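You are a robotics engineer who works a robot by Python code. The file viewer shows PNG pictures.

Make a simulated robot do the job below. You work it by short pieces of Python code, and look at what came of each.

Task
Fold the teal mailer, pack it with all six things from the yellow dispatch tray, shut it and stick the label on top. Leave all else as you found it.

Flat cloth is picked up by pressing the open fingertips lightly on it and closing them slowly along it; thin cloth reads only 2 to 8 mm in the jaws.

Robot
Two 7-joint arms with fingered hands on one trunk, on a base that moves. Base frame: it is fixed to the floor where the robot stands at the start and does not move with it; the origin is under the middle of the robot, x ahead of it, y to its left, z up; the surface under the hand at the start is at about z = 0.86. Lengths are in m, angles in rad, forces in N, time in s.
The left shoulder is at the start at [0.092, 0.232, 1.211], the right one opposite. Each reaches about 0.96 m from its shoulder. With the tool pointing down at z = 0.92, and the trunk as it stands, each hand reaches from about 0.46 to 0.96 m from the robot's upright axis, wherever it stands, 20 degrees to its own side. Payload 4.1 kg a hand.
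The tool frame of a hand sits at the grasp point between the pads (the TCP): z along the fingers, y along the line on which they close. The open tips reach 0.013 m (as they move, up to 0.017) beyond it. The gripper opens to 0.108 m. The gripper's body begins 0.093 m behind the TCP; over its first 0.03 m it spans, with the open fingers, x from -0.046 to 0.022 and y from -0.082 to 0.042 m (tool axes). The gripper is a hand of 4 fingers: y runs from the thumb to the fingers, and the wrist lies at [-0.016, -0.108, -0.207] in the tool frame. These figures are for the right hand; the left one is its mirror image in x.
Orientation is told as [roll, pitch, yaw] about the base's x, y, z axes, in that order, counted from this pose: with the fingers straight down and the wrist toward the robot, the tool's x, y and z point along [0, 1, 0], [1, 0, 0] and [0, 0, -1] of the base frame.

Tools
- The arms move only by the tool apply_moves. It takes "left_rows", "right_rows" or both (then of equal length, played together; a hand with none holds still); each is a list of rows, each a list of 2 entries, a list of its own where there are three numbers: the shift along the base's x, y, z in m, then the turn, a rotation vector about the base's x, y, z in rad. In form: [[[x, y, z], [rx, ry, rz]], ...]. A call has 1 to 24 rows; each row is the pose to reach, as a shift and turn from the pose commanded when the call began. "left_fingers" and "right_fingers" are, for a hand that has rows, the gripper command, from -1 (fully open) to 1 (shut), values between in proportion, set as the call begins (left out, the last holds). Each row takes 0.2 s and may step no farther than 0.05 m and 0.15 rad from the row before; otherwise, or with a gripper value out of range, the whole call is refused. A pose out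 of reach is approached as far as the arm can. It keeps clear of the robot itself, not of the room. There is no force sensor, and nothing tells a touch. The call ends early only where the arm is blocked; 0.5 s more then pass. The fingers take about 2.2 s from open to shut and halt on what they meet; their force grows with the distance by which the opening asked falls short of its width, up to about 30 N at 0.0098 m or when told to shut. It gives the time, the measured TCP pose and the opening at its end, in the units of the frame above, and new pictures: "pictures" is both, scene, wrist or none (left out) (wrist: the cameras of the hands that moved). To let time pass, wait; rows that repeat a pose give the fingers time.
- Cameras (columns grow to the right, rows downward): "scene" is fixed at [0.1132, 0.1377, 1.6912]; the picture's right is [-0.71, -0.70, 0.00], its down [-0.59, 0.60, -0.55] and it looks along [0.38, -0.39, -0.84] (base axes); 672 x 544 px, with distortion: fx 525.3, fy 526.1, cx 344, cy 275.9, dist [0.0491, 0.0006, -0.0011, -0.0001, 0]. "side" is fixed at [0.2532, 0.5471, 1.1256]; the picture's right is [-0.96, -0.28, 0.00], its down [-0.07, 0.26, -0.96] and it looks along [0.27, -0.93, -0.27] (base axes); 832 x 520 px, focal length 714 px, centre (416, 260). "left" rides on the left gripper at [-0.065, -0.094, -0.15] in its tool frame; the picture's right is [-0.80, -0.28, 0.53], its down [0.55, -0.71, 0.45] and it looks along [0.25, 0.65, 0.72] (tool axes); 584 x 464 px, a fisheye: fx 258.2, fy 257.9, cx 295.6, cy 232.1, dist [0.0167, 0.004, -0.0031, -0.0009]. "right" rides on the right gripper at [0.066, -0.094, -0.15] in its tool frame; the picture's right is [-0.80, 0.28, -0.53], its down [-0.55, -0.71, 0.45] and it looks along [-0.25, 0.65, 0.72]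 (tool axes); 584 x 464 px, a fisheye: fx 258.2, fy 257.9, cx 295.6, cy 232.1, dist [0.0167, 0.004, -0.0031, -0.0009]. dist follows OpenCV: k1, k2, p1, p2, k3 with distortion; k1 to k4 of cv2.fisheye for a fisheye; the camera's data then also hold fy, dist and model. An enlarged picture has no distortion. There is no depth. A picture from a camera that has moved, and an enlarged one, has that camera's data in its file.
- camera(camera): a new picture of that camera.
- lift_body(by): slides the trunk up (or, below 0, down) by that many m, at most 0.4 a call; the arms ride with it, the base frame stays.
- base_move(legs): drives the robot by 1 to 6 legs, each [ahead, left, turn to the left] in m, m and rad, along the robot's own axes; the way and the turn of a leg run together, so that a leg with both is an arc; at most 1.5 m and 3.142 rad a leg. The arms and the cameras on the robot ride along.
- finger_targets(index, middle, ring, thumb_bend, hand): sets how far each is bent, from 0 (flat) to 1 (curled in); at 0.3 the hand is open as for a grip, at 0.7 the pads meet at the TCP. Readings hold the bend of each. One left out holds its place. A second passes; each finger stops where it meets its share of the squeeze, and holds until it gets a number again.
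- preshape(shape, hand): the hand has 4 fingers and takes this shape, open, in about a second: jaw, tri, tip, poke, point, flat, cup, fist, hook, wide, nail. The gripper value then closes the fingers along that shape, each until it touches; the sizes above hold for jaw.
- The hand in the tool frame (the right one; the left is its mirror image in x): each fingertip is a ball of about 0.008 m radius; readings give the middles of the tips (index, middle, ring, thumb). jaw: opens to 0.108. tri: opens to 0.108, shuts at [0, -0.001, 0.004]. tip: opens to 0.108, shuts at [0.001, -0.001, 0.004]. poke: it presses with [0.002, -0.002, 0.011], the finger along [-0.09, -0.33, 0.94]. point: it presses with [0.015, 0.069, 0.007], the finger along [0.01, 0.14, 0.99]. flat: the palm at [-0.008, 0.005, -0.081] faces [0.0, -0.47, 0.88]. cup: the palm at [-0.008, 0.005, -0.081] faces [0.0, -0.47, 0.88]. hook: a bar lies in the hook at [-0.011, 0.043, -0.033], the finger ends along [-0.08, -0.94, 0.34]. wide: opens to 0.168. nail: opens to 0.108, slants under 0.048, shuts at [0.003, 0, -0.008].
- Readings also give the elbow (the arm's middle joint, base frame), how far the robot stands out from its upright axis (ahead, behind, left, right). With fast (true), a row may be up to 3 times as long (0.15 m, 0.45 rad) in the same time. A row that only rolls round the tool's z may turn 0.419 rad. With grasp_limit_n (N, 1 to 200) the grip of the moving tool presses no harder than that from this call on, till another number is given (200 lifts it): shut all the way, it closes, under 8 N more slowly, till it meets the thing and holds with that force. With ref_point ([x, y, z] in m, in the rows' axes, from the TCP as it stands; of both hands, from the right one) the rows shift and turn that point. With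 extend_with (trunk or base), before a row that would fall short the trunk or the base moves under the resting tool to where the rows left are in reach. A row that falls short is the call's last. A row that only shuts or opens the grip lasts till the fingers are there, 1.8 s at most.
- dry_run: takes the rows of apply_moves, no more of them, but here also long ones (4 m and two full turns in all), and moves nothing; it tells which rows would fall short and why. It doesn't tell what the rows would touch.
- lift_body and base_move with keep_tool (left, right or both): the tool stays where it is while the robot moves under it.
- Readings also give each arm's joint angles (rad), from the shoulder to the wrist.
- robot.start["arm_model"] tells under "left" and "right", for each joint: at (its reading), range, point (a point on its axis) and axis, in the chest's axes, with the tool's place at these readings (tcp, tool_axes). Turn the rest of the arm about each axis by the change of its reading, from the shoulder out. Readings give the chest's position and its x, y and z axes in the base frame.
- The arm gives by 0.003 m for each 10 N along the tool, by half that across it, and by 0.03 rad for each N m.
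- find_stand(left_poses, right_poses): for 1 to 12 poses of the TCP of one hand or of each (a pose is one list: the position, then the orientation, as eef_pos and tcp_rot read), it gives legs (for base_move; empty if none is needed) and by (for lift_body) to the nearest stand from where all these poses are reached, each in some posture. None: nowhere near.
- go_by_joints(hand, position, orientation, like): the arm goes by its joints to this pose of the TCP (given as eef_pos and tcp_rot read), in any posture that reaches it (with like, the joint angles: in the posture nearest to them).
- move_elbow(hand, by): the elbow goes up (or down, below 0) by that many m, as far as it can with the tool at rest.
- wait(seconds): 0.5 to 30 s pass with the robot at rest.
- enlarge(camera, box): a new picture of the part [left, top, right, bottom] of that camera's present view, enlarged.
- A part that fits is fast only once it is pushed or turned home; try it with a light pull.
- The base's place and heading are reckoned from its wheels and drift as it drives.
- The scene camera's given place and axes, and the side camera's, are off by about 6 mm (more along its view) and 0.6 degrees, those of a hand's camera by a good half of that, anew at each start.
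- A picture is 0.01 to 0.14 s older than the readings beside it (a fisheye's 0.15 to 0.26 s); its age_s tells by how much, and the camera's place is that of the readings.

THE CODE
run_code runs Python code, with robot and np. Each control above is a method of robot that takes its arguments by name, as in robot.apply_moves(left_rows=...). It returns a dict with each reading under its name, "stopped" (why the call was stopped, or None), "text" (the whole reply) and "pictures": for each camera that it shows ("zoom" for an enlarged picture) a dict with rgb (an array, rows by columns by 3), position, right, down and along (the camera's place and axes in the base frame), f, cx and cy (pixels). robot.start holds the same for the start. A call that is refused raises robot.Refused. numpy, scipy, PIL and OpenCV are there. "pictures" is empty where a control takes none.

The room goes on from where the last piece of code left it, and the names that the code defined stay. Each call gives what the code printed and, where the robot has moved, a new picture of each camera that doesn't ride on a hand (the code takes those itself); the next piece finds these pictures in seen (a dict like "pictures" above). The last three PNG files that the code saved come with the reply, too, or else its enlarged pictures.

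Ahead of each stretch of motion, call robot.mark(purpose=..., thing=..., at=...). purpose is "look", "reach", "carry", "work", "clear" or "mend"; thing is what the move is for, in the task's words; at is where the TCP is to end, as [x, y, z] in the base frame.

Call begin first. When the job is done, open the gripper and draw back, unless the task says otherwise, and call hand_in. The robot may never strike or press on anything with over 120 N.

Request:
begin()

```text
The code runs in /workdir/runs/start0.
time_s: 0.0
left_eef_pos: [0.6762, -0.0492, 1.0209]
left_tcp_rot: [0.002, 0.001, -0.001]
left_opening: 0.1074
left_shape: jaw
left_bend: [0.3, 0.3, 0.3, 0.3]
left_fingertips: [[-0.0099, 0.0607, 0.0044], [0.01, 0.0625, 0.0046], [0.028, 0.0622, -0.0001], [0.0069, -0.0614, 0.002]]
left_joint angles: [1.655, 0.555, -1.335, 1.433, -2.032, 1.342, -1.857]
left_elbow: [0.4689, 0.2826, 1.2678]
right_eef_pos: [0.4833, -0.5007, 1.079]
right_tcp_rot: [0.0, 0.003, 0.0]
right_opening: 0.1077
right_shape: jaw
right_bend: [0.3, 0.3, 0.3, 0.3]
right_fingertips: [[0.0094, 0.0612, 0.0038], [-0.0091, 0.062, 0.0033], [-0.0272, 0.0617, 0.0001], [-0.0076, -0.0613, 0.0019]]
right_joint angles: [-0.031, 2.553, -0.667, 2.199, 0.578, 0.096, 1.702]
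right_elbow: [0.105, -0.4666, 1.4952]
trunk travel left (down, up): [-0.695, 0.245]
robot x, y, heading: [0.0011, 0.0011, 0.003]
stands out: [0.759, 0.289, 0.351, 0.574]
chest position: [0.0044, -0.0028, 1.1883]
chest axes: [[1.0, 0.0, -0.0037], [0.0, 1.0, 0.0017], [0.0037, -0.0017, 1.0]]
at 0 s; pictures: scene, side
```

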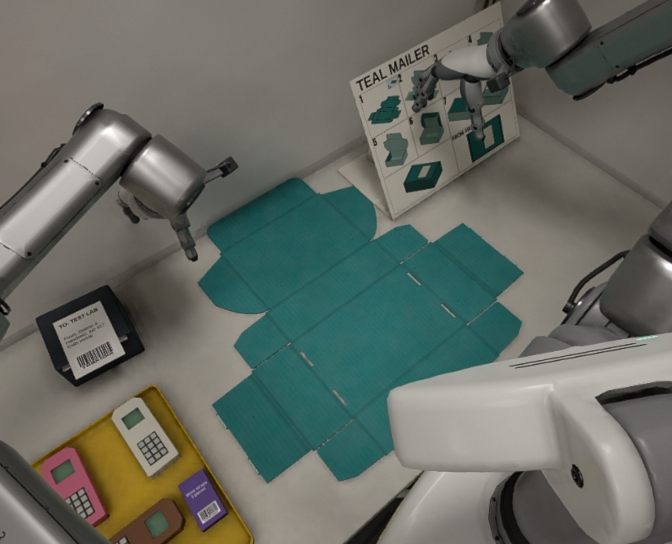

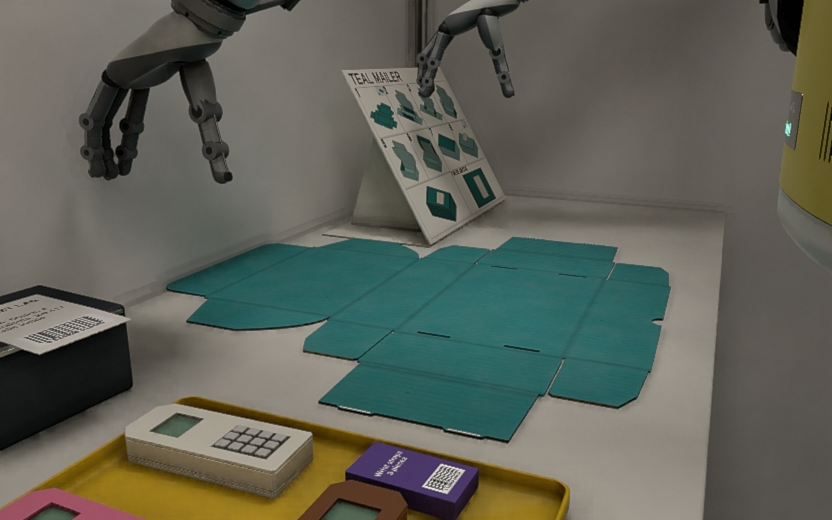

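```python
from PIL import Image
import cv2, json
print(robot.start.keys())
print(robot.start['arm_model'])
def save(p,name):
    Image.fromarray(p['rgb']).save(name)
r=robot.enlarge(camera='scene',box=[340,0,540,220]); save(r['pictures']['zoom'],'a.png')
print({k:v for k,v in r['pictures']['zoom'].items() if k!='rgb'}, r['pictures']['zoom']['rgb'].shape)
r=robot.enlarge(camera='side',box=[330,55,520,255]); save(r['pictures']['zoom'],'b.png')
r=robot.camera(camera='right'); save(r['pictures']['right'],'c.png')
print({k:v for k,v in r['pictures']['right'].items() if k!='rgb'})
```

```text
dict_keys(['stopped', 'text', 'time_s', 'left_eef_pos', 'left_tcp_rot', 'left_opening', 'left_shape', 'left_bend', 'left_fingertips', 'left_joint angles', 'left_elbow', 'right_eef_pos', 'right_tcp_rot', 'right_opening', 'right_shape', 'right_bend', 'right_fingertips', 'right_joint angles', 'right_elbow', 'trunk travel left (down, up)', 'robot x, y, heading', 'stands out', 'chest position', 'chest axes', 'pictures', 'arm_model'])
{'left': {'at': [1.65492, 0.55571, -1.33518, 1.43239, -2.03209, 1.34146, -1.85686], 'range': [[-1.15192, 2.96706], [-0.40143, 2.56563], [-2.56563, 2.56563], [0.03491, 2.51327], [-2.86234, 2.86234], [-2.00713, 2.00713], [-3.00197, 3.00197]], 'point': [[0.0656, 0.1677, 0.0003], [0.0872, 0.2343, 0.0227], [0.1979, 0.2594, 0.0406], [0.4633, 0.2871, 0.0813], [0.53, 0.1994, 0.085], [0.5603, -0.0288, 0.0445], [0.5937, -0.0289, 0.0008]], 'axis': [[0.0011, -0.9558, -0.2939], [-0.0875, -0.2929, 0.9521], [-0.9635, -0.2179, -0.1556], [0.1442, 0.0674, -0.9873], [-0.3564, 0.9343, 0.0117], [0.7625, 0.2836, 0.5815], [-0.6069, 0.0019, 0.7948]], 'slides': [False, False, False, False, False, False, False], 'tcp': [0.6698, -0.0455, -0.1618], 'tool_axes': [[0.0, 1.0, -0.0024], [1.0, 0.0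, 0.0063], [0.0063, -0.0024, -1.0]]}, 'right': {'at': [-0.03229, 2.55254, -0.66672, 2.19877, 0.57701, 0.09582, 1.70152], 'range': [[-1.15192, 2.96706], [-0.40143, 2.56563], [-2.56563, 2.56563], [0.03491, 2.51327], [-2.86234, 2.86234], [-2.00713, 2.00713], [-3.00197, 3.00197]], 'point': [[0.0656, -0.1636, 0.0008], [0.0649, -0.2372, 0.001], [0.0669, -0.3009, 0.0965], [0.0959, -0.4659, 0.3081], [0.1755, -0.4999, 0.2399], [0.3647, -0.5131, 0.1032], [0.3981, -0.5133, 0.0595]], 'axis': [[-0.0011, -0.9548, 0.2971], [-0.9996, 0.0096, 0.0271], [0.0173, -0.5542, 0.8322], [0.6362, 0.6482, 0.4185], [0.614, -0.0969, -0.7833], [0.788, 0.1313, 0.6015], [0.6069, -0.002, -0.7948]], 'slides': [False, False, False, False, False, False, False], 'tcp': [0.4742, -0.4974, -0.1031], 'tool_axes': [[0.0005, 1.0, -0.0022], [1.0, -0.0005, 0.0064], [0.0064, -0.0022, -1.0]]}}
{'position': array([0.1132, 0.1377, 1.6912]), 'right': array([-0.7142, -0.6999,  0.    ]), 'down': array([-0.5856,  0.5976, -0.5476]), 'along': array([ 0.3833, -0.3911, -0.8367]), 'f': 1322.6, 'cx': 96.0, 'cy': 683.3, 'age_s': 0.119} (544, 672, 3)
{'position': array([ 0.3889, -0.4352,  1.2316]), 'right': array([ 0.2824, -0.7988,  0.5313]), 'down': array([-0.7058, -0.5481, -0.4489]), 'along': array([ 0.6497, -0.2482, -0.7184]), 'f': 258.2, 'cx': 295.6, 'cy': 232.1, 'fy': 257.9, 'dist': array([ 0.0167,  0.004 , -0.0031, -0.0009]), 'model': 'fisheye', 'age_s': 0.181}
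at 0 s; pictures: a.png, b.png, c.png
```

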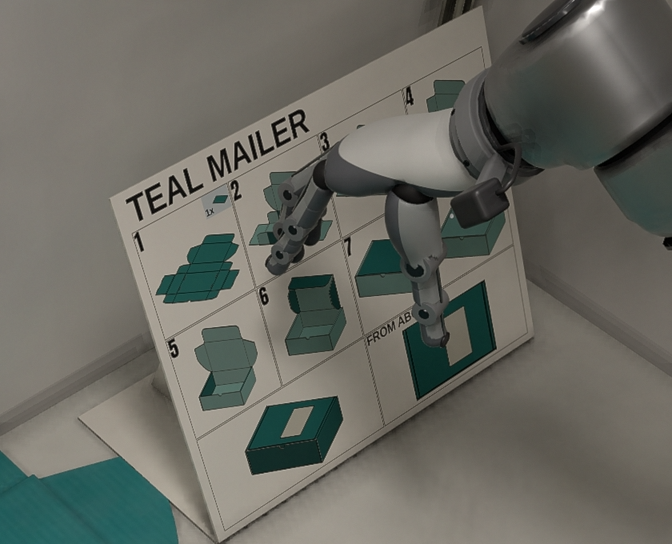

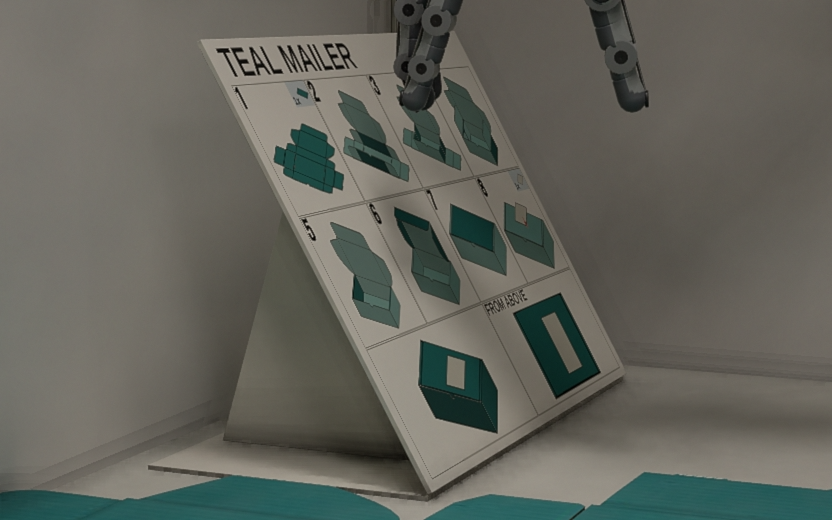

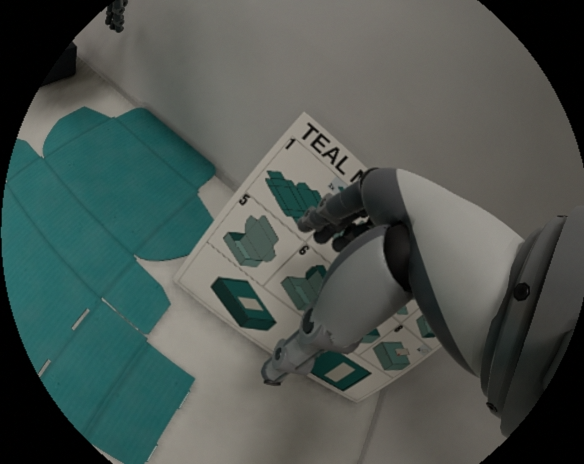

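```python
r=robot.enlarge(camera='side',box=[385,72,475,142]); save(r['pictures']['zoom'],'a.png')
r=robot.enlarge(camera='side',box=[392,120,492,190]); save(r['pictures']['zoom'],'b.png')
r=robot.enlarge(camera='scene',box=[370,90,470,190]); save(r['pictures']['zoom'],'c.png')
```

```text
at 0 s; pictures: a.png, b.png, c.png
```

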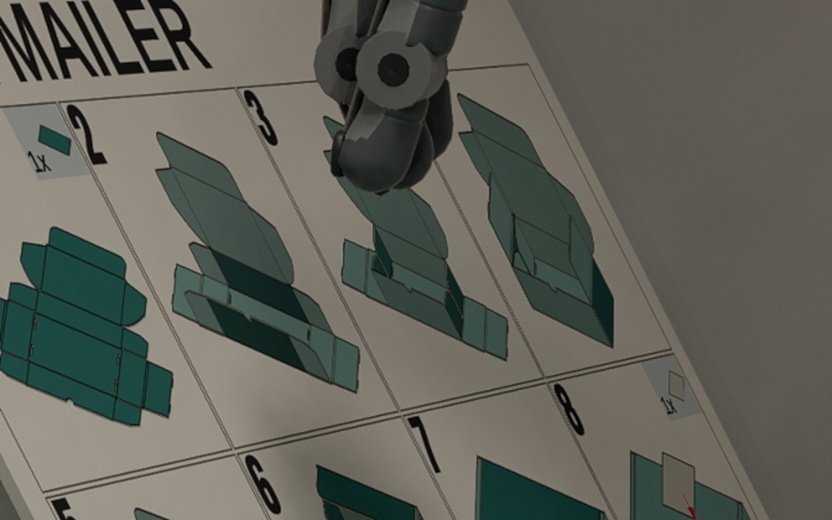

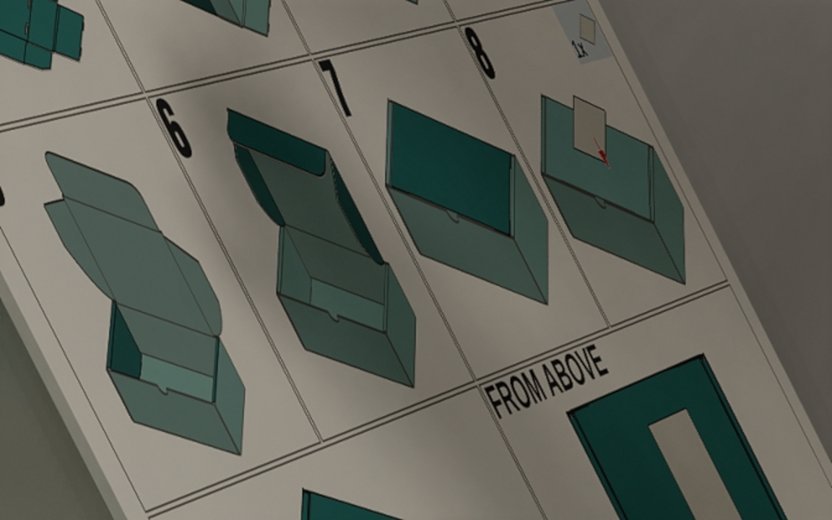

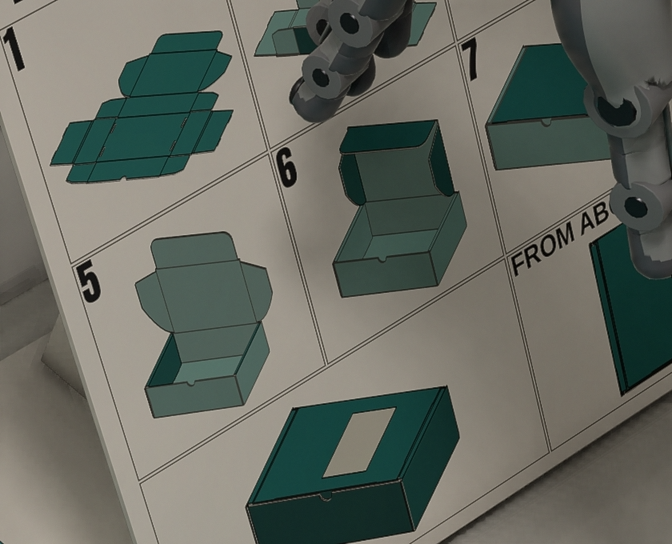

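```python
r=robot.enlarge(camera='scene',box=[0,270,300,544]); save(r['pictures']['zoom'],'a.png')
r=robot.enlarge(camera='scene',box=[180,160,550,490]); save(r['pictures']['zoom'],'b.png')
r=robot.camera(camera='left'); save(r['pictures']['left'],'c.png')
```

```text
at 0 s; pictures: a.png, b.png, c.png
```

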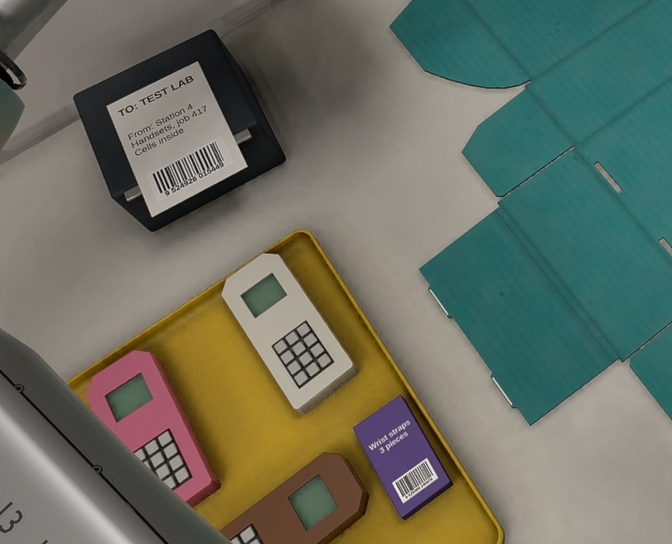

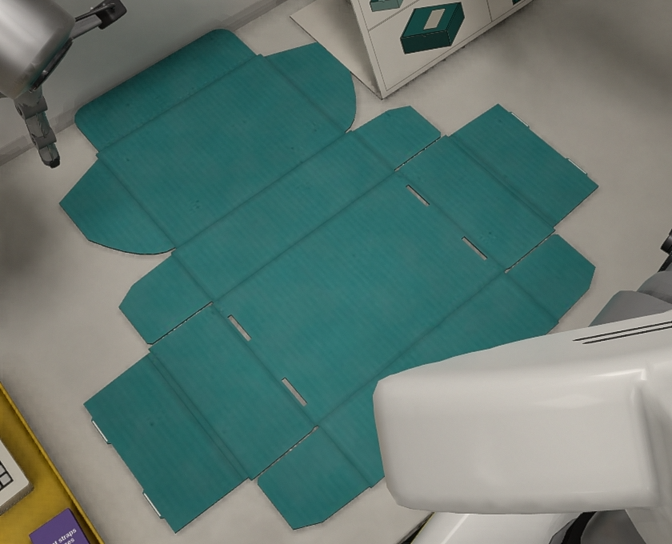

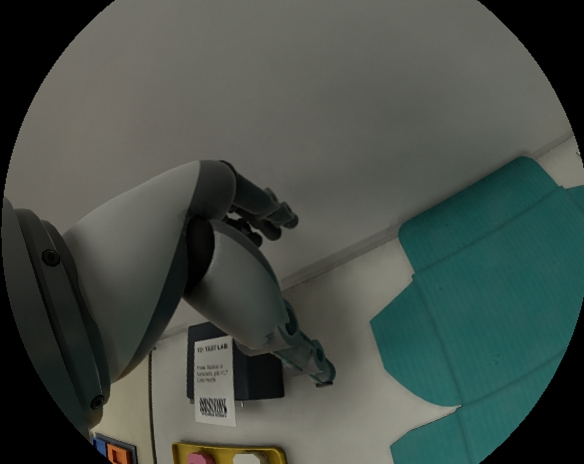

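```python
from scipy.spatial.transform import Rotation as Rot
from PIL import ImageDraw
np.set_printoptions(precision=4,suppress=True,linewidth=150)
def Kof(p): return np.array([[p['f'],0,p['cx']],[0,p.get('fy',p['f']),p['cy']],[0,0,1.]])
def Rof(p): return np.array([p['right'],p['down'],p['along']],float)
def proj(p,X):
    X=np.atleast_2d(np.array(X,float)); C=(X-np.array(p['position']))@Rof(p).T
    d=p.get('dist')
    z=np.maximum(C[:,2],1e-4)
    x=C[:,0]/z;y=C[:,1]/z
    if d is not None and p.get('model')=='fisheye':
        rr=np.hypot(C[:,0],C[:,1]); th=np.arctan2(rr,C[:,2]); t2=th*th
        td=th*(1+d[0]*t2+d[1]*t2**2+d[2]*t2**3+d[3]*t2**4)
        x=td*C[:,0]/np.maximum(rr,1e-9); y=td*C[:,1]/np.maximum(rr,1e-9)
    elif d is not None:
        r2=x*x+y*y; k=1+d[0]*r2+d[1]*r2*r2+d[4]*r2**3
        x,y=x*k+2*d[2]*x*y+d[3]*(r2+2*x*x), y*k+d[2]*(r2+2*y*y)+2*d[3]*x*y
    return np.c_[p['f']*x+p['cx'],p.get('fy',p['f'])*y+p['cy']]
def ray(p,uv):
    uv=np.array(uv,float).reshape(1,1,2); d=p.get('dist'); K=Kof(p)
    if d is not None and p.get('model')=='fisheye':
        x=(uv[0,0,0]-K[0,2])/K[0,0]; y=(uv[0,0,1]-K[1,2])/K[1,1]; td=np.hypot(x,y); th=td
        for _ in range(20):
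            t2=th*th; th=td/(1+d[0]*t2+d[1]*t2**2+d[2]*t2**3+d[3]*t2**4)
        v=np.array([np.sin(th)*x/max(td,1e-9),np.sin(th)*y/max(td,1e-9),np.cos(th)])
    else:
        n=cv2.undistortPoints(uv,K,None if d is None else np.array(d,float))[0,0]; v=np.r_[n,1.]
    v=v@Rof(p); return v/np.linalg.norm(v)
def onz(p,uv,z):
    v=ray(p,uv); o=np.array(p['position']); return o+v*(z-o[2])/v[2]
def tri(*a):
    A=np.zeros((3,3));b=np.zeros(3);L=[]
    for p,uv in a:
        v=ray(p,uv);o=np.array(p['position']);M=np.eye(3)-np.outer(v,v);A+=M;b+=M@o;L.append((M,o))
    X=np.linalg.solve(A,b); return X,[round(float(np.linalg.norm(M@(X-o))),4) for M,o in L]
def ortho(p,z,xr,yr,res=0.001,grid=0.05,name=None):
    xs=np.arange(xr[1],xr[0],-res); ys=np.arange(yr[1],yr[0],-res)
    Xg,Yg=np.meshgrid(xs,ys,indexing='ij')
    uv=proj(p,np.c_[Xg.ravel(),Yg.ravel(),np.full(Xg.size,z)]).astype(np.float32)
    im=cv2.remap(p['rgb'],uv[:,0].reshape(Xg.shape),uv[:,1].reshape(Xg.shape),cv2.INTER_CUBIC)
    I=Image.fromarray(im);D=ImageDraw.Draw(I,'RGBA')
    if grid:
        for x in np.arange(np.ceil(xr[0]/grid)*grid,xr[1],grid):
            r=(xr[1]-x)/res;D.line([(0,r),(len(ys),r)],fill=(255,0,0,60));D.text((2,r-10),'%.2f'%x,fill=(255,255,0,255))
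        for y in np.arange(np.ceil(yr[0]/grid)*grid,yr[1],grid):
            c=(yr[1]-y)/res;D.line([(c,0),(c,len(xs))],fill=(255,0,0,60));D.text((c+2,2),'%.2f'%y,fill=(255,255,0,255))
    if name: I.save(name)
    return I
S0=robot.camera(camera='scene')['pictures']['scene']; D0=robot.camera(camera='side')['pictures']['side']
L0=robot.camera(camera='left')['pictures']['left']; R0=robot.camera(camera='right')['pictures']['right']
for a,b in [((268,483),(508,442)),((213,405),(318,403)),((463,223),(512,237)),((523,272),(618,247)),((198,283),(187,322)),((341,481),(618,408))]:
    print(tri((S0,a),(D0,b)))
print(tri((S0,(198,283)),(L0,(370,321))), tri((S0,(463,223)),(R0,(195,379))))
ortho(S0,0.86,(0.15,0.9),(-0.65,0.5),name='a.png')
ortho(D0,0.86,(0.15,0.9),(-0.65,0.5),name='b.png')
ortho(L0,0.86,(0.15,0.9),(-0.65,0.5),name='c.png')
```

```text
(array([0.3156, 0.0927, 0.8634]), [0.0, 0.0])
(array([0.4687, 0.0767, 0.8645]), [0.0001, 0.0001])
(array([ 0.4063, -0.5042,  0.8665]), [0.0028, 0.0028])
(array([ 0.2527, -0.4878,  0.8665]), [0.0045, 0.0045])
(array([ 0.67  , -0.0475,  0.8674]), [0.0023, 0.0023])
(array([0.2406, 0.0146, 0.8617]), [0.0005, 0.0005])
(array([ 0.6759, -0.0503,  0.859 ]), [0.0026, 0.0026]) (array([ 0.405 , -0.5047,  0.8692]), [0.0039, 0.0039])
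at 0 s; pictures: a.png, b.png, c.png
```

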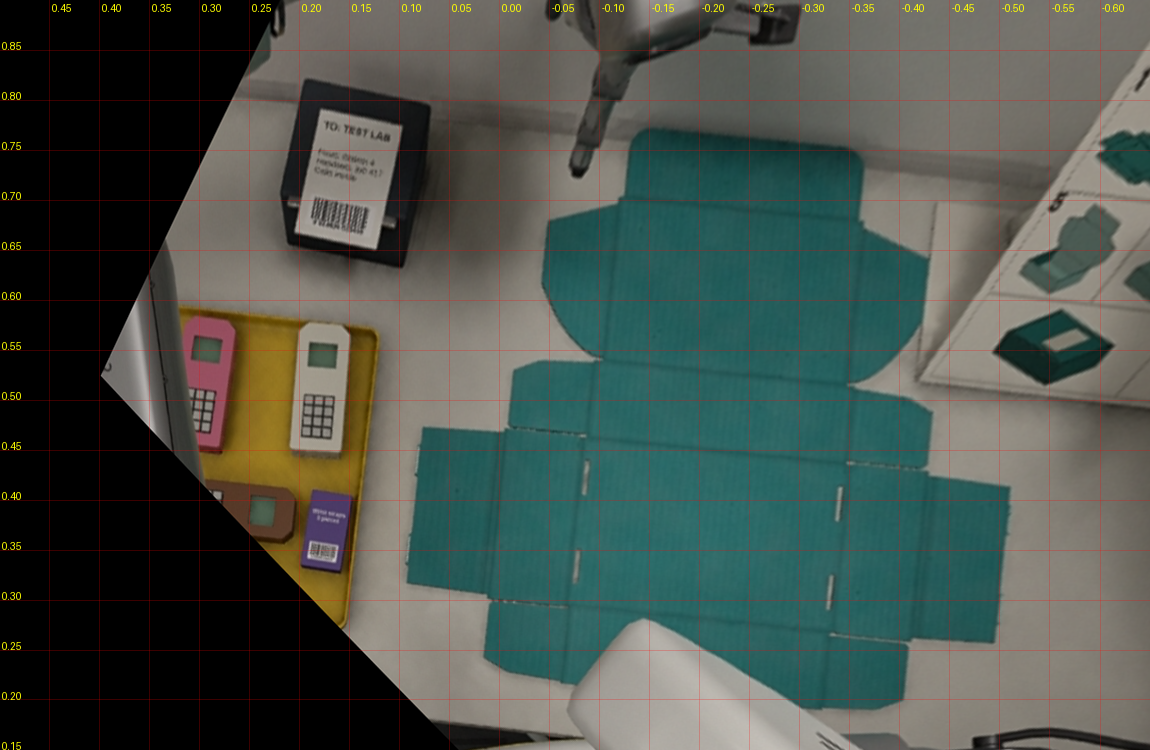

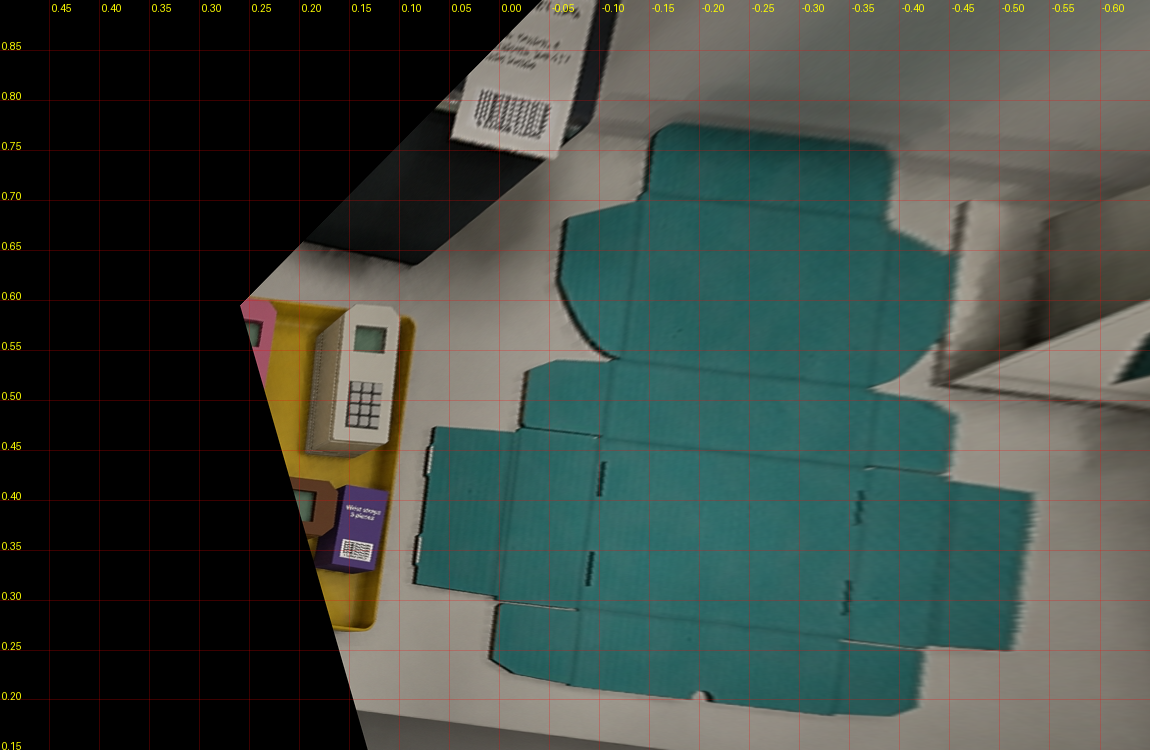

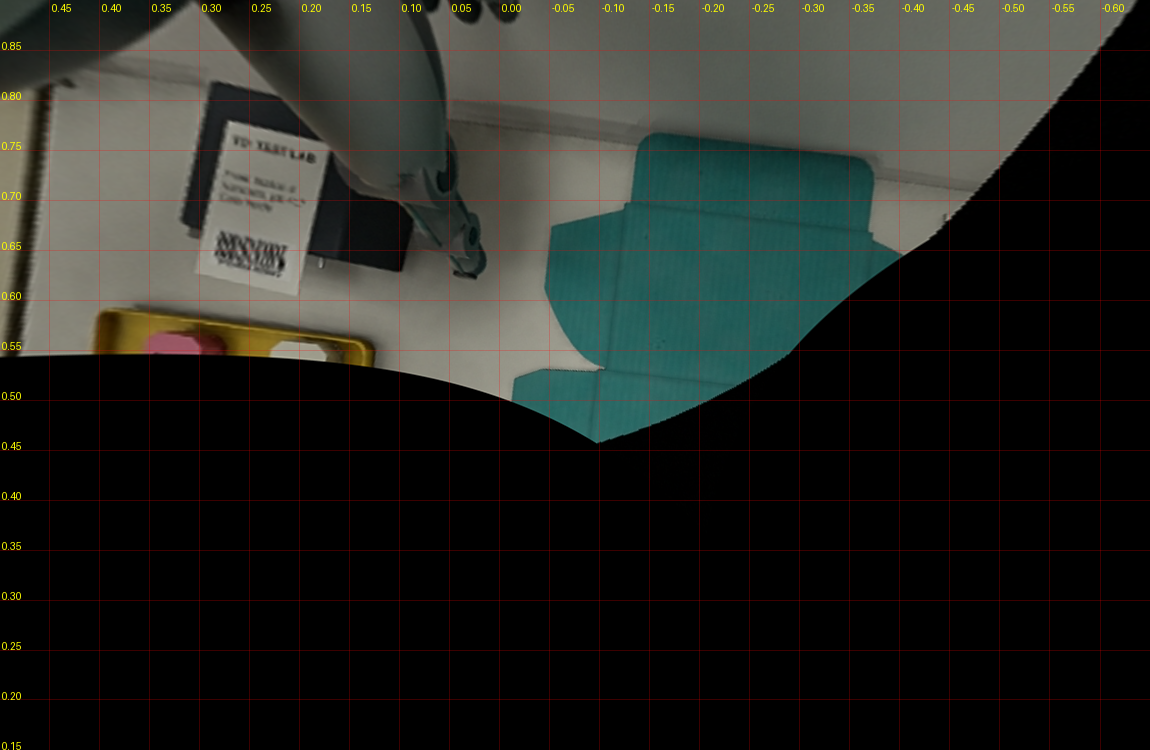

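```python
r=robot.enlarge(camera='side',box=[430,340,670,460]); save(r['pictures']['zoom'],'a.png')
r=robot.enlarge(camera='side',box=[160,250,400,420]); save(r['pictures']['zoom'],'b.png')
r=robot.enlarge(camera='side',box=[60,60,260,200]); save(r['pictures']['zoom'],'c.png')
```

```text
at 0 s; pictures: a.png, b.png, c.png
```

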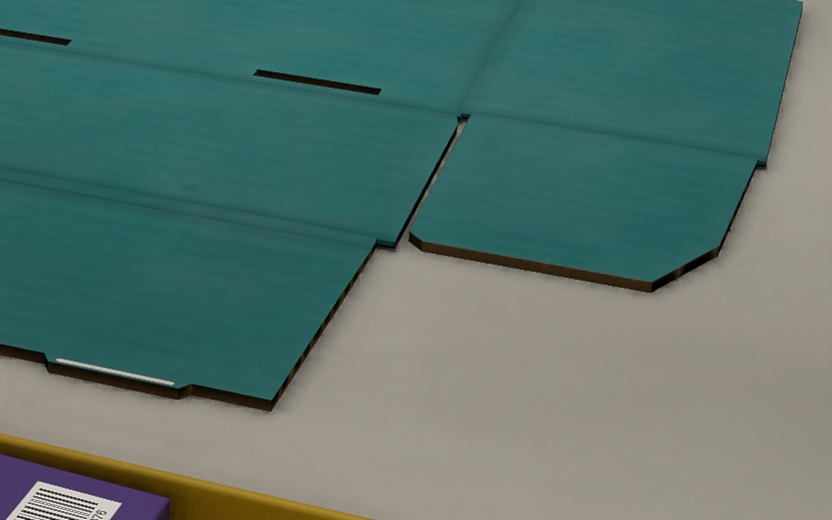

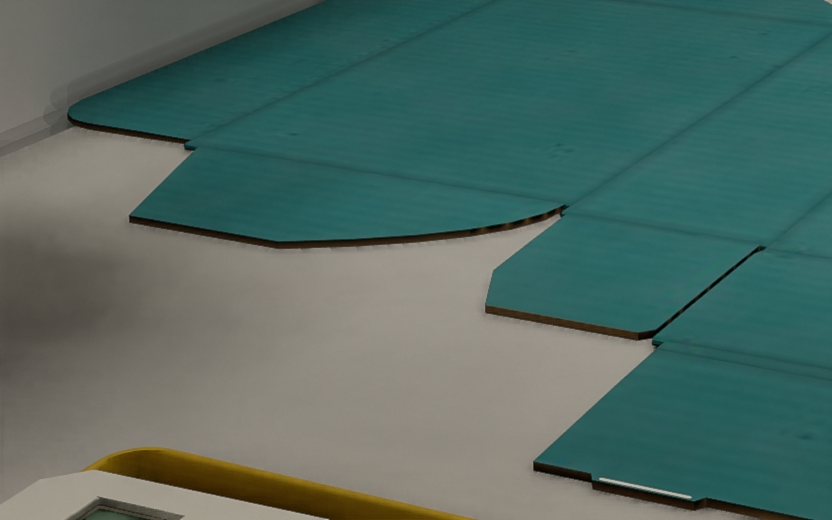

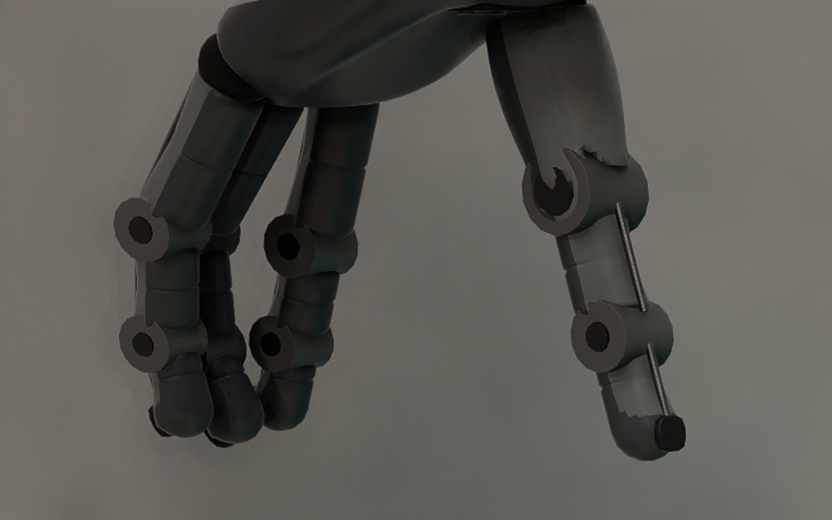

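```python
Z1=robot.enlarge(camera='scene',box=[190,290,400,490])['pictures']['zoom']
Z2=robot.enlarge(camera='scene',box=[340,190,540,380])['pictures']['zoom']
Z3=robot.enlarge(camera='scene',box=[190,165,400,345])['pictures']['zoom']
ortho(Z1,0.863,(0.19,0.56),(-0.15,0.13),res=0.0004,grid=0.02,name='a.png')
ortho(Z2,0.863,(0.17,0.54),(-0.54,-0.26),res=0.0004,grid=0.02,name='b.png')
ortho(Z3,0.863,(0.48,0.80),(-0.46,-0.02),res=0.0004,grid=0.02,name='c.png')
```

```text
at 0 s; pictures: a.png, b.png, c.png
```

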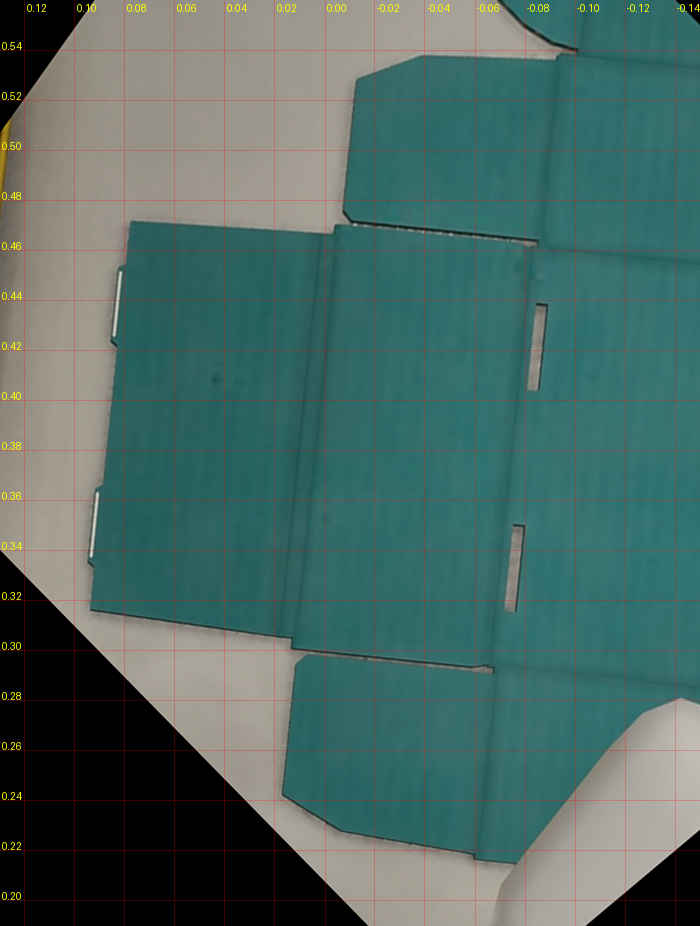

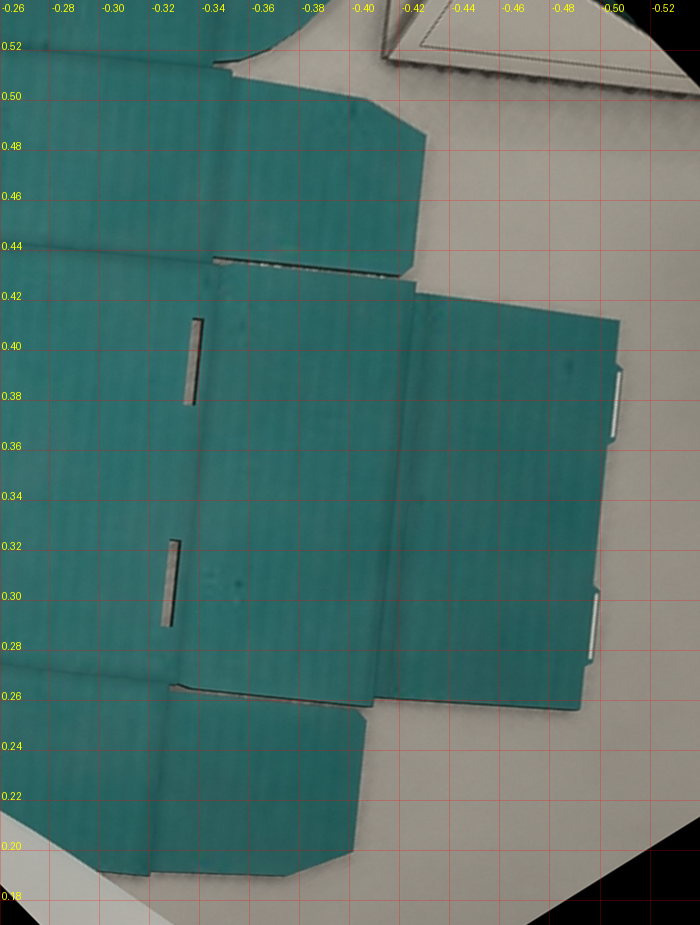

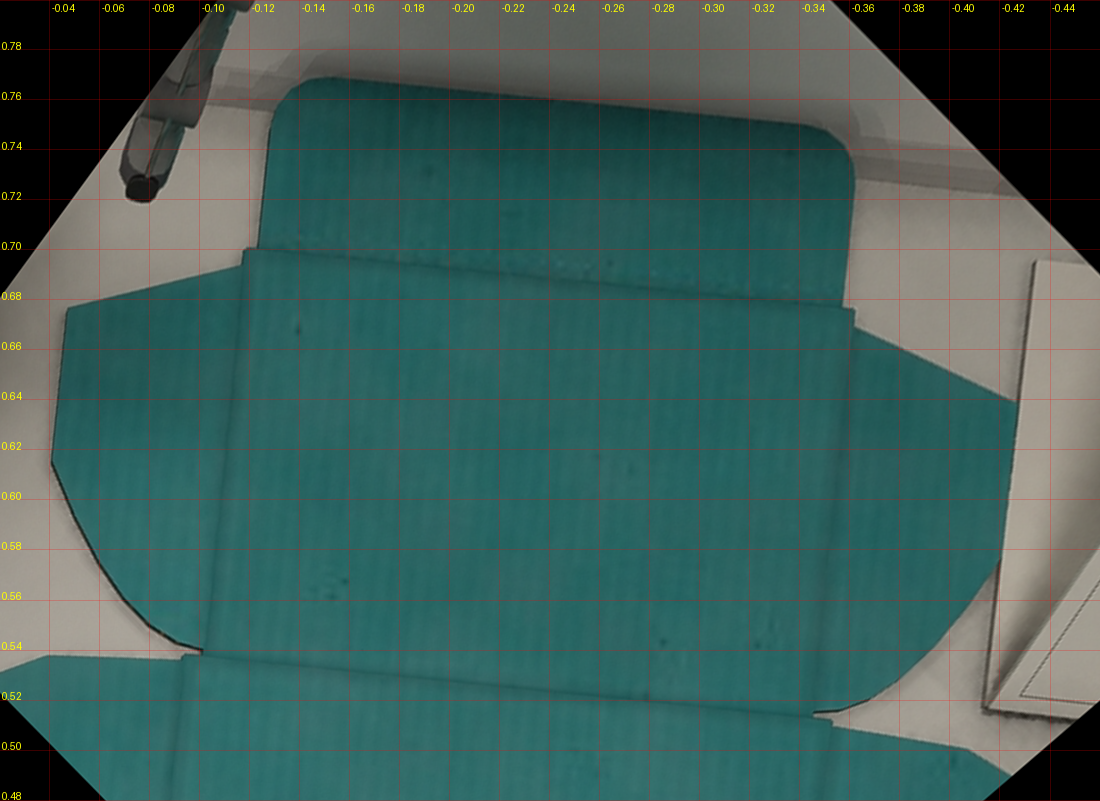

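```python
from scipy.optimize import least_squares
AM=robot.start['arm_model']
RT0=np.array([[0,1,0],[1,0,0],[0,0,-1.]]).T
def rpy2R(r): return Rot.from_euler('xyz',r).as_matrix()@RT0
def R2rpy(R): return Rot.from_matrix(R@RT0.T).as_euler('xyz')
def rv(a): return Rot.from_rotvec(np.array(a,float)).as_matrix()
def Rz(d): return rv([0,0,np.radians(d)])
def Ry(d): return rv([0,np.radians(d),0])
def Rx(d): return rv([np.radians(d),0,0])
def rodr(a,t):
    K=np.array([[0,-a[2],a[1]],[a[2],0,-a[0]],[-a[1],a[0],0]]); return np.eye(3)+np.sin(t)*K+(1-np.cos(t))*K@K
AMn={h:{k:np.array(v,float) for k,v in AM[h].items()} for h in AM}
def fk(h,q):
    m=AMn[h]; R=np.eye(3); t=np.zeros(3); pts=[];axs=[]
    for i in range(7):
        p=m['point'][i]; a=m['axis'][i]/np.linalg.norm(m['axis'][i])
        pts.append(R@p+t); axs.append(R@a)
        Ri=rodr(a,q[i]-m['at'][i]); t=t+R@(p-Ri@p); R=R@Ri
    return R@m['tcp']+t, R@m['tool_axes'].T, np.array(pts), np.array(axs)
def ik(h,P,R,q0,it=60):
    lo,hi=AMn[h]['range'].T; q=np.array(q0,float); mid=(lo+hi)/2
    for k in range(it):
        p,Rc,pts,ax=fk(h,q); e=np.r_[P-p,0.3*Rot.from_matrix(R@Rc.T).as_rotvec()]
        J=np.r_[np.cross(ax,p-pts).T,0.3*ax.T]
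        Ji=J.T@np.linalg.inv(J@J.T+1e-4*np.eye(6)); s=(q-mid)/((hi-lo)/2)
        dq=Ji@e+(np.eye(7)-Ji@J)@(-0.3*s**5 if k<it-10 else 0*s)
        dq*=min(1,0.3/max(np.abs(dq).max(),1e-9)); q=np.clip(q+dq,lo,hi)
    p,Rc,pts,ax=fk(h,q)
    return q,np.linalg.norm(P-p)+0.3*np.linalg.norm(Rot.from_matrix(R@Rc.T).as_rotvec()),np.minimum(q-lo,hi-q).min(),pts
def ori(yaw=0,pitch=0,roll=0): return Rz(yaw)@Ry(pitch)@Rx(roll)@RT0
qL=np.array(robot.start['left_joint angles']);qR=np.array(robot.start['right_joint angles'])
tests=[('front',[-0.162,0.05,0.87],ori(0,-30)),('front2',[-0.162,0.05,0.87],ori(0,0)),('hold',[0,0.17,0.87],ori(-45,0)),('holdc',[0,0.05,0.87],ori(-45,0)),('side',[0,0.295,0.87],ori(-90,-30)),('side60',[0,0.295,0.87],ori(-60,-30)),('side2',[0,0.13,0.95],ori(-90,0)),('side3',[0,0.12,0.90],ori(-90,20)),('ear',[0.12,0.21,0.87],ori(-90,-30)),('wing',[0.26,0.19,0.87],ori(-90,-30)),('lid',[0.1,0.12,1.15],ori(-30,-45)),('tray',[0.1,0.5,0.88],ori(-90,0)),('tray2',[0.0,0.5,0.88],ori(0,0)),('label',[0.22,0.42,0.94],ori(0,-60))]
for d,dz in [(0.55,0),(0.62,0),(0.62,0.1),(0.68,0)]:
    print('d',d,dz)
    for n,P,R in tests:
        Pc=np.array(P)+[d,0,-1.1883-dz]
        out=[]
        for h,q0 in (('left',qL),('left',qR*np.array([1,1,1,1,1,1,1])),('left',np.array([0.5,0.8,-0.5,1.6,0,0,0]))):
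            q,e,m,pts=ik(h,Pc,R,q0); out.append('%.3f %.2f el%s'%(e,m,np.round(pts[3],2)))
        print('  ',n,out)
```

```text
d 0.55 0
   front ['0.000 0.11 el[ 0.37 -0.02  0.07]', '0.000 0.18 el[-0.01  0.26 -0.38]', '0.000 0.18 el[-0.01  0.26 -0.38]']
   front2 ['0.000 0.15 el[0.46 0.24 0.11]', '0.517 0.00 el[0.29 0.48 0.18]', '0.000 0.13 el[ 0.07  0.12 -0.37]']
   hold ['0.000 0.39 el[0.37 0.48 0.11]', '0.200 0.00 el[0.29 0.48 0.18]', '0.000 0.28 el[ 0.29  0.54 -0.11]']
   holdc ['0.000 0.65 el[0.43 0.41 0.07]', '0.317 0.00 el[0.29 0.48 0.18]', '0.000 0.34 el[ 0.36  0.45 -0.15]']
   side ['0.596 0.00 el[ 0.3   0.43 -0.24]', '0.000 0.83 el[ 0.25  0.57 -0.1 ]', '0.000 0.90 el[ 0.27  0.57 -0.06]']
   side60 ['0.000 0.29 el[0.28 0.56 0.07]', '0.000 0.66 el[ 0.19  0.6  -0.04]', '0.000 0.64 el[ 0.2   0.6  -0.03]']
   side2 ['0.329 0.00 el[ 0.36  0.45 -0.14]', '0.166 0.00 el[0.29 0.48 0.18]', '0.000 0.45 el[0.36 0.51 0.  ]']
   side3 ['0.269 0.00 el[ 0.41  0.43 -0.05]', '0.283 0.00 el[0.29 0.48 0.18]', '0.000 0.49 el[ 0.41  0.45 -0.  ]']
   ear ['0.731 0.00 el[ 0.42  0.34 -0.14]', '0.469 0.00 el[0.29 0.49 0.17]', '0.000 0.83 el[ 0.37  0.47 -0.1 ]']
   wing ['0.905 0.00 el[ 0.45  0.29 -0.08]', '0.700 0.00 el[0.29 0.49 0.17]', '0.318 0.00 el[ 0.44  0.3  -0.13]']
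   lid ['0.000 0.38 el[ 0.32  0.54 -0.01]', '0.000 0.02 el[0.29 0.48 0.19]', '0.000 0.24 el[ 0.32  0.49 -0.15]']
   tray ['0.818 0.00 el[ 0.39  0.46 -0.05]', '0.403 0.00 el[0.28 0.5  0.17]', '0.000 0.48 el[ 0.35  0.51 -0.04]']
   tray2 ['0.000 0.30 el[0.17 0.61 0.07]', '0.087 0.00 el[0.2  0.56 0.15]', '0.000 0.47 el[ 0.11  0.61 -0.08]']
   label ['0.000 0.12 el[ 0.21  0.49 -0.26]', '0.000 0.88 el[ 0.21  0.41 -0.31]', '0.000 0.79 el[ 0.22  0.38 -0.33]']
d 0.62 0
   front ['0.000 0.25 el[0.41 0.04 0.11]', '0.000 0.27 el[ 0.07  0.27 -0.38]', '0.000 0.27 el[ 0.06  0.26 -0.38]']
   front2 ['0.000 0.31 el[0.46 0.31 0.09]', '0.382 0.00 el[0.29 0.48 0.18]', '0.000 0.10 el[ 0.15  0.15 -0.37]']
   hold ['0.040 0.00 el[0.36 0.5  0.01]', '0.278 0.00 el[0.29 0.48 0.18]', '0.000 0.50 el[ 0.33  0.51 -0.1 ]']
   holdc ['0.000 0.35 el[0.43 0.39 0.06]', '0.373 0.00 el[0.29 0.48 0.18]', '0.000 0.56 el[ 0.38  0.43 -0.14]']
   side ['0.759 0.00 el[ 0.41  0.38 -0.13]', '0.402 0.00 el[0.29 0.49 0.17]', '0.000 0.76 el[ 0.32  0.53 -0.08]']
   side60 ['0.000 0.33 el[0.33 0.53 0.07]', '0.000 0.86 el[ 0.26  0.58 -0.03]', '0.000 0.88 el[ 0.25  0.58 -0.05]']
   side2 ['0.392 0.00 el[ 0.4   0.41 -0.12]', '0.262 0.00 el[0.29 0.48 0.18]', '0.000 0.73 el[ 0.39  0.47 -0.02]']
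   side3 ['0.340 0.00 el[ 0.43  0.39 -0.06]', '0.360 0.00 el[0.29 0.48 0.18]', '0.000 0.76 el[ 0.42  0.42 -0.01]']
   ear ['0.883 0.00 el[ 0.44  0.31 -0.11]', '0.583 0.00 el[0.29 0.49 0.17]', '0.000 0.21 el[ 0.43  0.35 -0.12]']
   wing ['0.987 0.00 el[ 0.45  0.27 -0.1 ]', '0.821 0.00 el[0.29 0.49 0.17]', '0.320 0.00 el[ 0.46  0.31 -0.05]']
   lid ['0.000 0.42 el[0.35 0.52 0.02]', '0.081 0.00 el[0.29 0.48 0.18]', '0.000 0.46 el[ 0.35  0.46 -0.15]']
   tray ['1.043 0.00 el[ 0.43  0.4  -0.03]', '0.551 0.00 el[0.28 0.5  0.17]', '0.201 0.00 el[ 0.41  0.45 -0.01]']
   tray2 ['0.000 0.15 el[0.22 0.6  0.04]', '0.188 0.00 el[0.24 0.53 0.16]', '0.000 0.66 el[ 0.18  0.6  -0.1 ]']
   label ['0.000 0.15 el[ 0.27  0.47 -0.23]', '0.000 0.79 el[ 0.28  0.37 -0.29]', '0.000 0.79 el[ 0.28  0.37 -0.3 ]']
d 0.62 0.1
   front ['0.000 0.15 el[ 0.43  0.05 -0.  ]', '0.000 0.50 el[ 0.07  0.33 -0.37]', '0.000 0.51 el[ 0.04  0.3  -0.38]']
   front2 ['0.000 0.34 el[0.47 0.3  0.  ]', '0.555 0.00 el[0.29 0.48 0.18]', '0.000 0.36 el[ 0.12  0.24 -0.38]']
   hold ['0.048 0.00 el[ 0.39  0.47 -0.02]', '0.467 0.00 el[0.29 0.48 0.18]', '0.000 0.65 el[ 0.31  0.49 -0.17]']
   holdc ['0.000 0.51 el[0.46 0.34 0.04]', '0.513 0.00 el[0.29 0.48 0.18]', '0.000 0.71 el[ 0.35  0.41 -0.21]']
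   side ['0.000 0.22 el[ 0.42  0.42 -0.05]', '0.561 0.00 el[0.29 0.49 0.17]', '0.000 0.68 el[ 0.33  0.49 -0.15]']
   side60 ['0.000 0.39 el[ 0.35  0.51 -0.01]', '0.000 1.05 el[ 0.27  0.56 -0.1 ]', '0.000 1.08 el[ 0.26  0.56 -0.12]']
   side2 ['0.444 0.00 el[ 0.39  0.4  -0.16]', '0.369 0.00 el[0.29 0.48 0.17]', '0.000 0.82 el[ 0.41  0.45 -0.  ]']
   side3 ['0.372 0.00 el[ 0.43  0.37 -0.1 ]', '0.462 0.00 el[0.29 0.48 0.17]', '0.000 0.86 el[ 0.42  0.41 -0.07]']
   ear ['0.868 0.00 el[ 0.43  0.31 -0.15]', '0.711 0.00 el[0.29 0.49 0.17]', '0.257 0.00 el[ 0.41  0.31 -0.18]']
   wing ['1.048 0.00 el[ 0.43  0.27 -0.15]', '0.918 0.00 el[0.29 0.49 0.17]', '0.378 0.00 el[ 0.44  0.31 -0.11]']
   lid ['0.000 0.28 el[ 0.33  0.51 -0.09]', '0.211 0.00 el[0.29 0.48 0.18]', '0.000 0.52 el[ 0.31  0.44 -0.23]']
   tray ['1.039 0.00 el[ 0.42  0.38 -0.1 ]', '0.651 0.00 el[0.28 0.5  0.17]', '0.286 0.00 el[ 0.4   0.44 -0.06]']
   tray2 ['0.000 0.20 el[ 0.26  0.58 -0.  ]', '0.429 0.00 el[0.25 0.53 0.17]', '0.000 0.81 el[ 0.17  0.57 -0.17]']
   label ['0.000 0.03 el[ 0.29  0.46 -0.23]', '0.000 0.62 el[ 0.3   0.31 -0.3 ]', '0.000 0.76 el[ 0.28  0.36 -0.3 ]']
d 0.68 0
   front ['0.000 0.28 el[0.44 0.11 0.12]', '0.642 0.00 el[0.29 0.48 0.17]', '0.000 0.37 el[ 0.13  0.26 -0.38]']
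   front2 ['0.000 0.47 el[0.45 0.34 0.07]', '0.381 0.00 el[0.29 0.48 0.18]', '0.000 0.11 el[ 0.22  0.2  -0.35]']
   hold ['0.118 0.00 el[ 0.38  0.48 -0.05]', '0.334 0.00 el[0.29 0.48 0.18]', '0.000 0.72 el[ 0.36  0.49 -0.09]']
   holdc ['0.007 0.00 el[ 0.44  0.4  -0.  ]', '0.433 0.00 el[0.29 0.48 0.18]', '0.000 0.77 el[ 0.4   0.41 -0.13]']
   side ['0.801 0.00 el[ 0.42  0.39 -0.11]', '0.501 0.00 el[0.29 0.49 0.17]', '0.000 0.56 el[ 0.37  0.47 -0.1 ]']
   side60 ['0.000 0.36 el[0.37 0.49 0.05]', '0.357 0.00 el[0.29 0.49 0.17]', '0.000 1.13 el[ 0.29  0.55 -0.06]']
   side2 ['0.464 0.00 el[ 0.43  0.36 -0.09]', '0.355 0.00 el[0.29 0.48 0.18]', '0.000 0.94 el[0.42 0.42 0.03]']
   side3 ['0.417 0.00 el[ 0.45  0.33 -0.05]', '0.437 0.00 el[0.29 0.48 0.18]', '0.000 0.77 el[ 0.44  0.38 -0.02]']
   ear ['0.897 0.00 el[ 0.45  0.3  -0.09]', '0.686 0.00 el[0.29 0.49 0.17]', '0.303 0.00 el[ 0.43  0.31 -0.13]']
   wing ['1.036 0.00 el[ 0.46  0.29 -0.03]', '0.922 0.00 el[0.29 0.49 0.17]', '0.399 0.00 el[ 0.45  0.31 -0.07]']
   lid ['0.000 0.48 el[0.37 0.49 0.05]', '0.202 0.00 el[0.29 0.47 0.18]', '0.000 0.67 el[ 0.37  0.44 -0.14]']
   tray ['1.049 0.00 el[ 0.44  0.38 -0.01]', '0.643 0.00 el[0.28 0.5  0.17]', '0.424 0.00 el[ 0.41  0.44 -0.01]']
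   tray2 ['0.000 0.01 el[0.26 0.58 0.  ]', '0.243 0.00 el[0.28 0.5  0.17]', '0.000 0.87 el[ 0.23  0.57 -0.11]']
   label ['0.000 0.10 el[ 0.34  0.46 -0.18]', '0.595 0.00 el[0.29 0.49 0.17]', '0.000 0.80 el[ 0.34  0.36 -0.25]']
at 0 s; pictures: none, as the robot has not moved
```

```python
for uv in [(510,197),(724,210),(704,519),(350,222),(600,202)]: print(uv,onz(D0,uv,0.86))
for uv in [(522,117),(590,166),(660,213),(340,150),(0,345)]: print(uv,onz(S0,uv,0.86))
for uv in [(381,392),(358,460)]: print(uv,onz(R0,uv,0.86))
# card corners
print(tri((S0,(350,81)),(D0,(342,69))),tri((S0,(393,219)),(D0,(429,245))),tri((S0,(521,137)),(D0,(505,199))))
# label corners
print(tri((S0,(77,380)),(D0,(39,355))),tri((S0,(125,354)),(D0,(130,319))))
for n,P,R in tests:
    q,e,m,pts=ik('left',np.array(P)+[0.58,0,-1.1883-0.05],R,[0.5,0.8,-0.5,1.6,0,0,0],it=100); print(n,np.round(q,2),round(e,3),round(m,2),pts[3])
r=robot.enlarge(camera='scene',box=[472,60,672,400]); save(r['pictures']['zoom'],'a.png')
r=robot.enlarge(camera='left',box=[60,300,320,464]); save(r['pictures']['zoom'],'b.png')
```

```text
(510, 197) [ 0.4614 -0.8587  0.86  ]
(724, 210) [ 0.0659 -0.8394  0.86  ]
(704, 519) [0.1894 0.1435 0.86  ]
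(350, 222) [ 0.6866 -0.5574  0.86  ]
(600, 202) [ 0.2865 -0.855   0.86  ]
(522, 117) [ 0.5067 -0.8554  0.86  ]
(590, 166) [ 0.3126 -0.8242  0.86  ]
(660, 213) [ 0.1453 -0.8033  0.86  ]
(340, 150) [ 0.7351 -0.4842  0.86  ]
(0, 345) [0.8147 0.2613 0.86  ]
(381, 392) [ 0.495  -0.8629  0.86  ]
(358, 460) [ 0.3481 -0.8397  0.86  ]
(array([ 0.6444, -0.4239,  1.1139]), [0.0042, 0.0042]) (array([ 0.512 , -0.4126,  0.8693]), [0.0027, 0.0027]) (array([ 0.4628, -0.786 ,  0.8702]), [0.0029, 0.0029])
(array([0.6118, 0.1982, 0.939 ]), [0.001, 0.001]) (array([0.5968, 0.1258, 0.9398]), [0.0012, 0.0012])
front [-0.18  0.2  -1.    2.18 -0.97 -1.19  0.96] 0.0 0.33 [ 0.0128  0.2886 -0.3777]
front2 [-0.02 -0.1  -0.77  2.25 -0.52 -1.76  0.5 ] 0.0 0.24 [ 0.0814  0.1791 -0.3787]
hold [ 0.71  0.99 -1.03  2.07  0.83 -0.91  0.46] 0.0 0.44 [ 0.2957  0.5204 -0.1439]
holdc [ 0.82  0.74 -1.14  2.01  0.67 -1.05  0.65] 0.0 0.5 [ 0.3544  0.4393 -0.1752]
side [ 0.76  1.09 -1.27  1.14 -0.32  1.2   1.09] 0.0 0.81 [ 0.2888  0.5387 -0.1155]
side60 [ 0.6   1.3  -1.27  1.66  0.11  0.47  0.92] 0.0 0.85 [ 0.2182  0.5867 -0.0847]
side2 [ 1.03  0.97 -1.02  1.92  1.69 -1.04 -0.55] 0.0 0.59 [ 0.3632  0.4907 -0.0674]
side3 [ 1.2   0.84 -1.32  1.87  1.47 -1.15 -0.32] 0.0 0.64 [ 0.4101  0.434  -0.0477]
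ear [ 1.    0.69 -1.41  0.56 -0.24  1.36  1.11] 0.0 0.52 [ 0.396   0.4053 -0.1397]
wing [ 1.35  0.48 -2.57  0.51  1.27  1.56  0.84] 0.282 0.0 [ 0.4518  0.3168 -0.0728]
lid [ 0.67  0.82 -0.61  2.16  0.27 -0.81  0.84] 0.0 0.36 [ 0.313   0.4806 -0.1823]
tray [ 1.26  0.89 -2.57  0.43  0.48  1.5   0.79] 0.081 0.0 [ 0.3917  0.4622 -0.045 ]
tray2 [ 0.19  1.27 -0.47  1.9   0.81 -0.88  0.68] 0.0 0.61 [ 0.1418  0.6    -0.1163]
label [ 0.36  0.35  0.03  1.37  0.17 -0.04  0.17] 0.0 0.76 [ 0.2373  0.3637 -0.3235]
at 0 s; pictures: a.png, b.png
```

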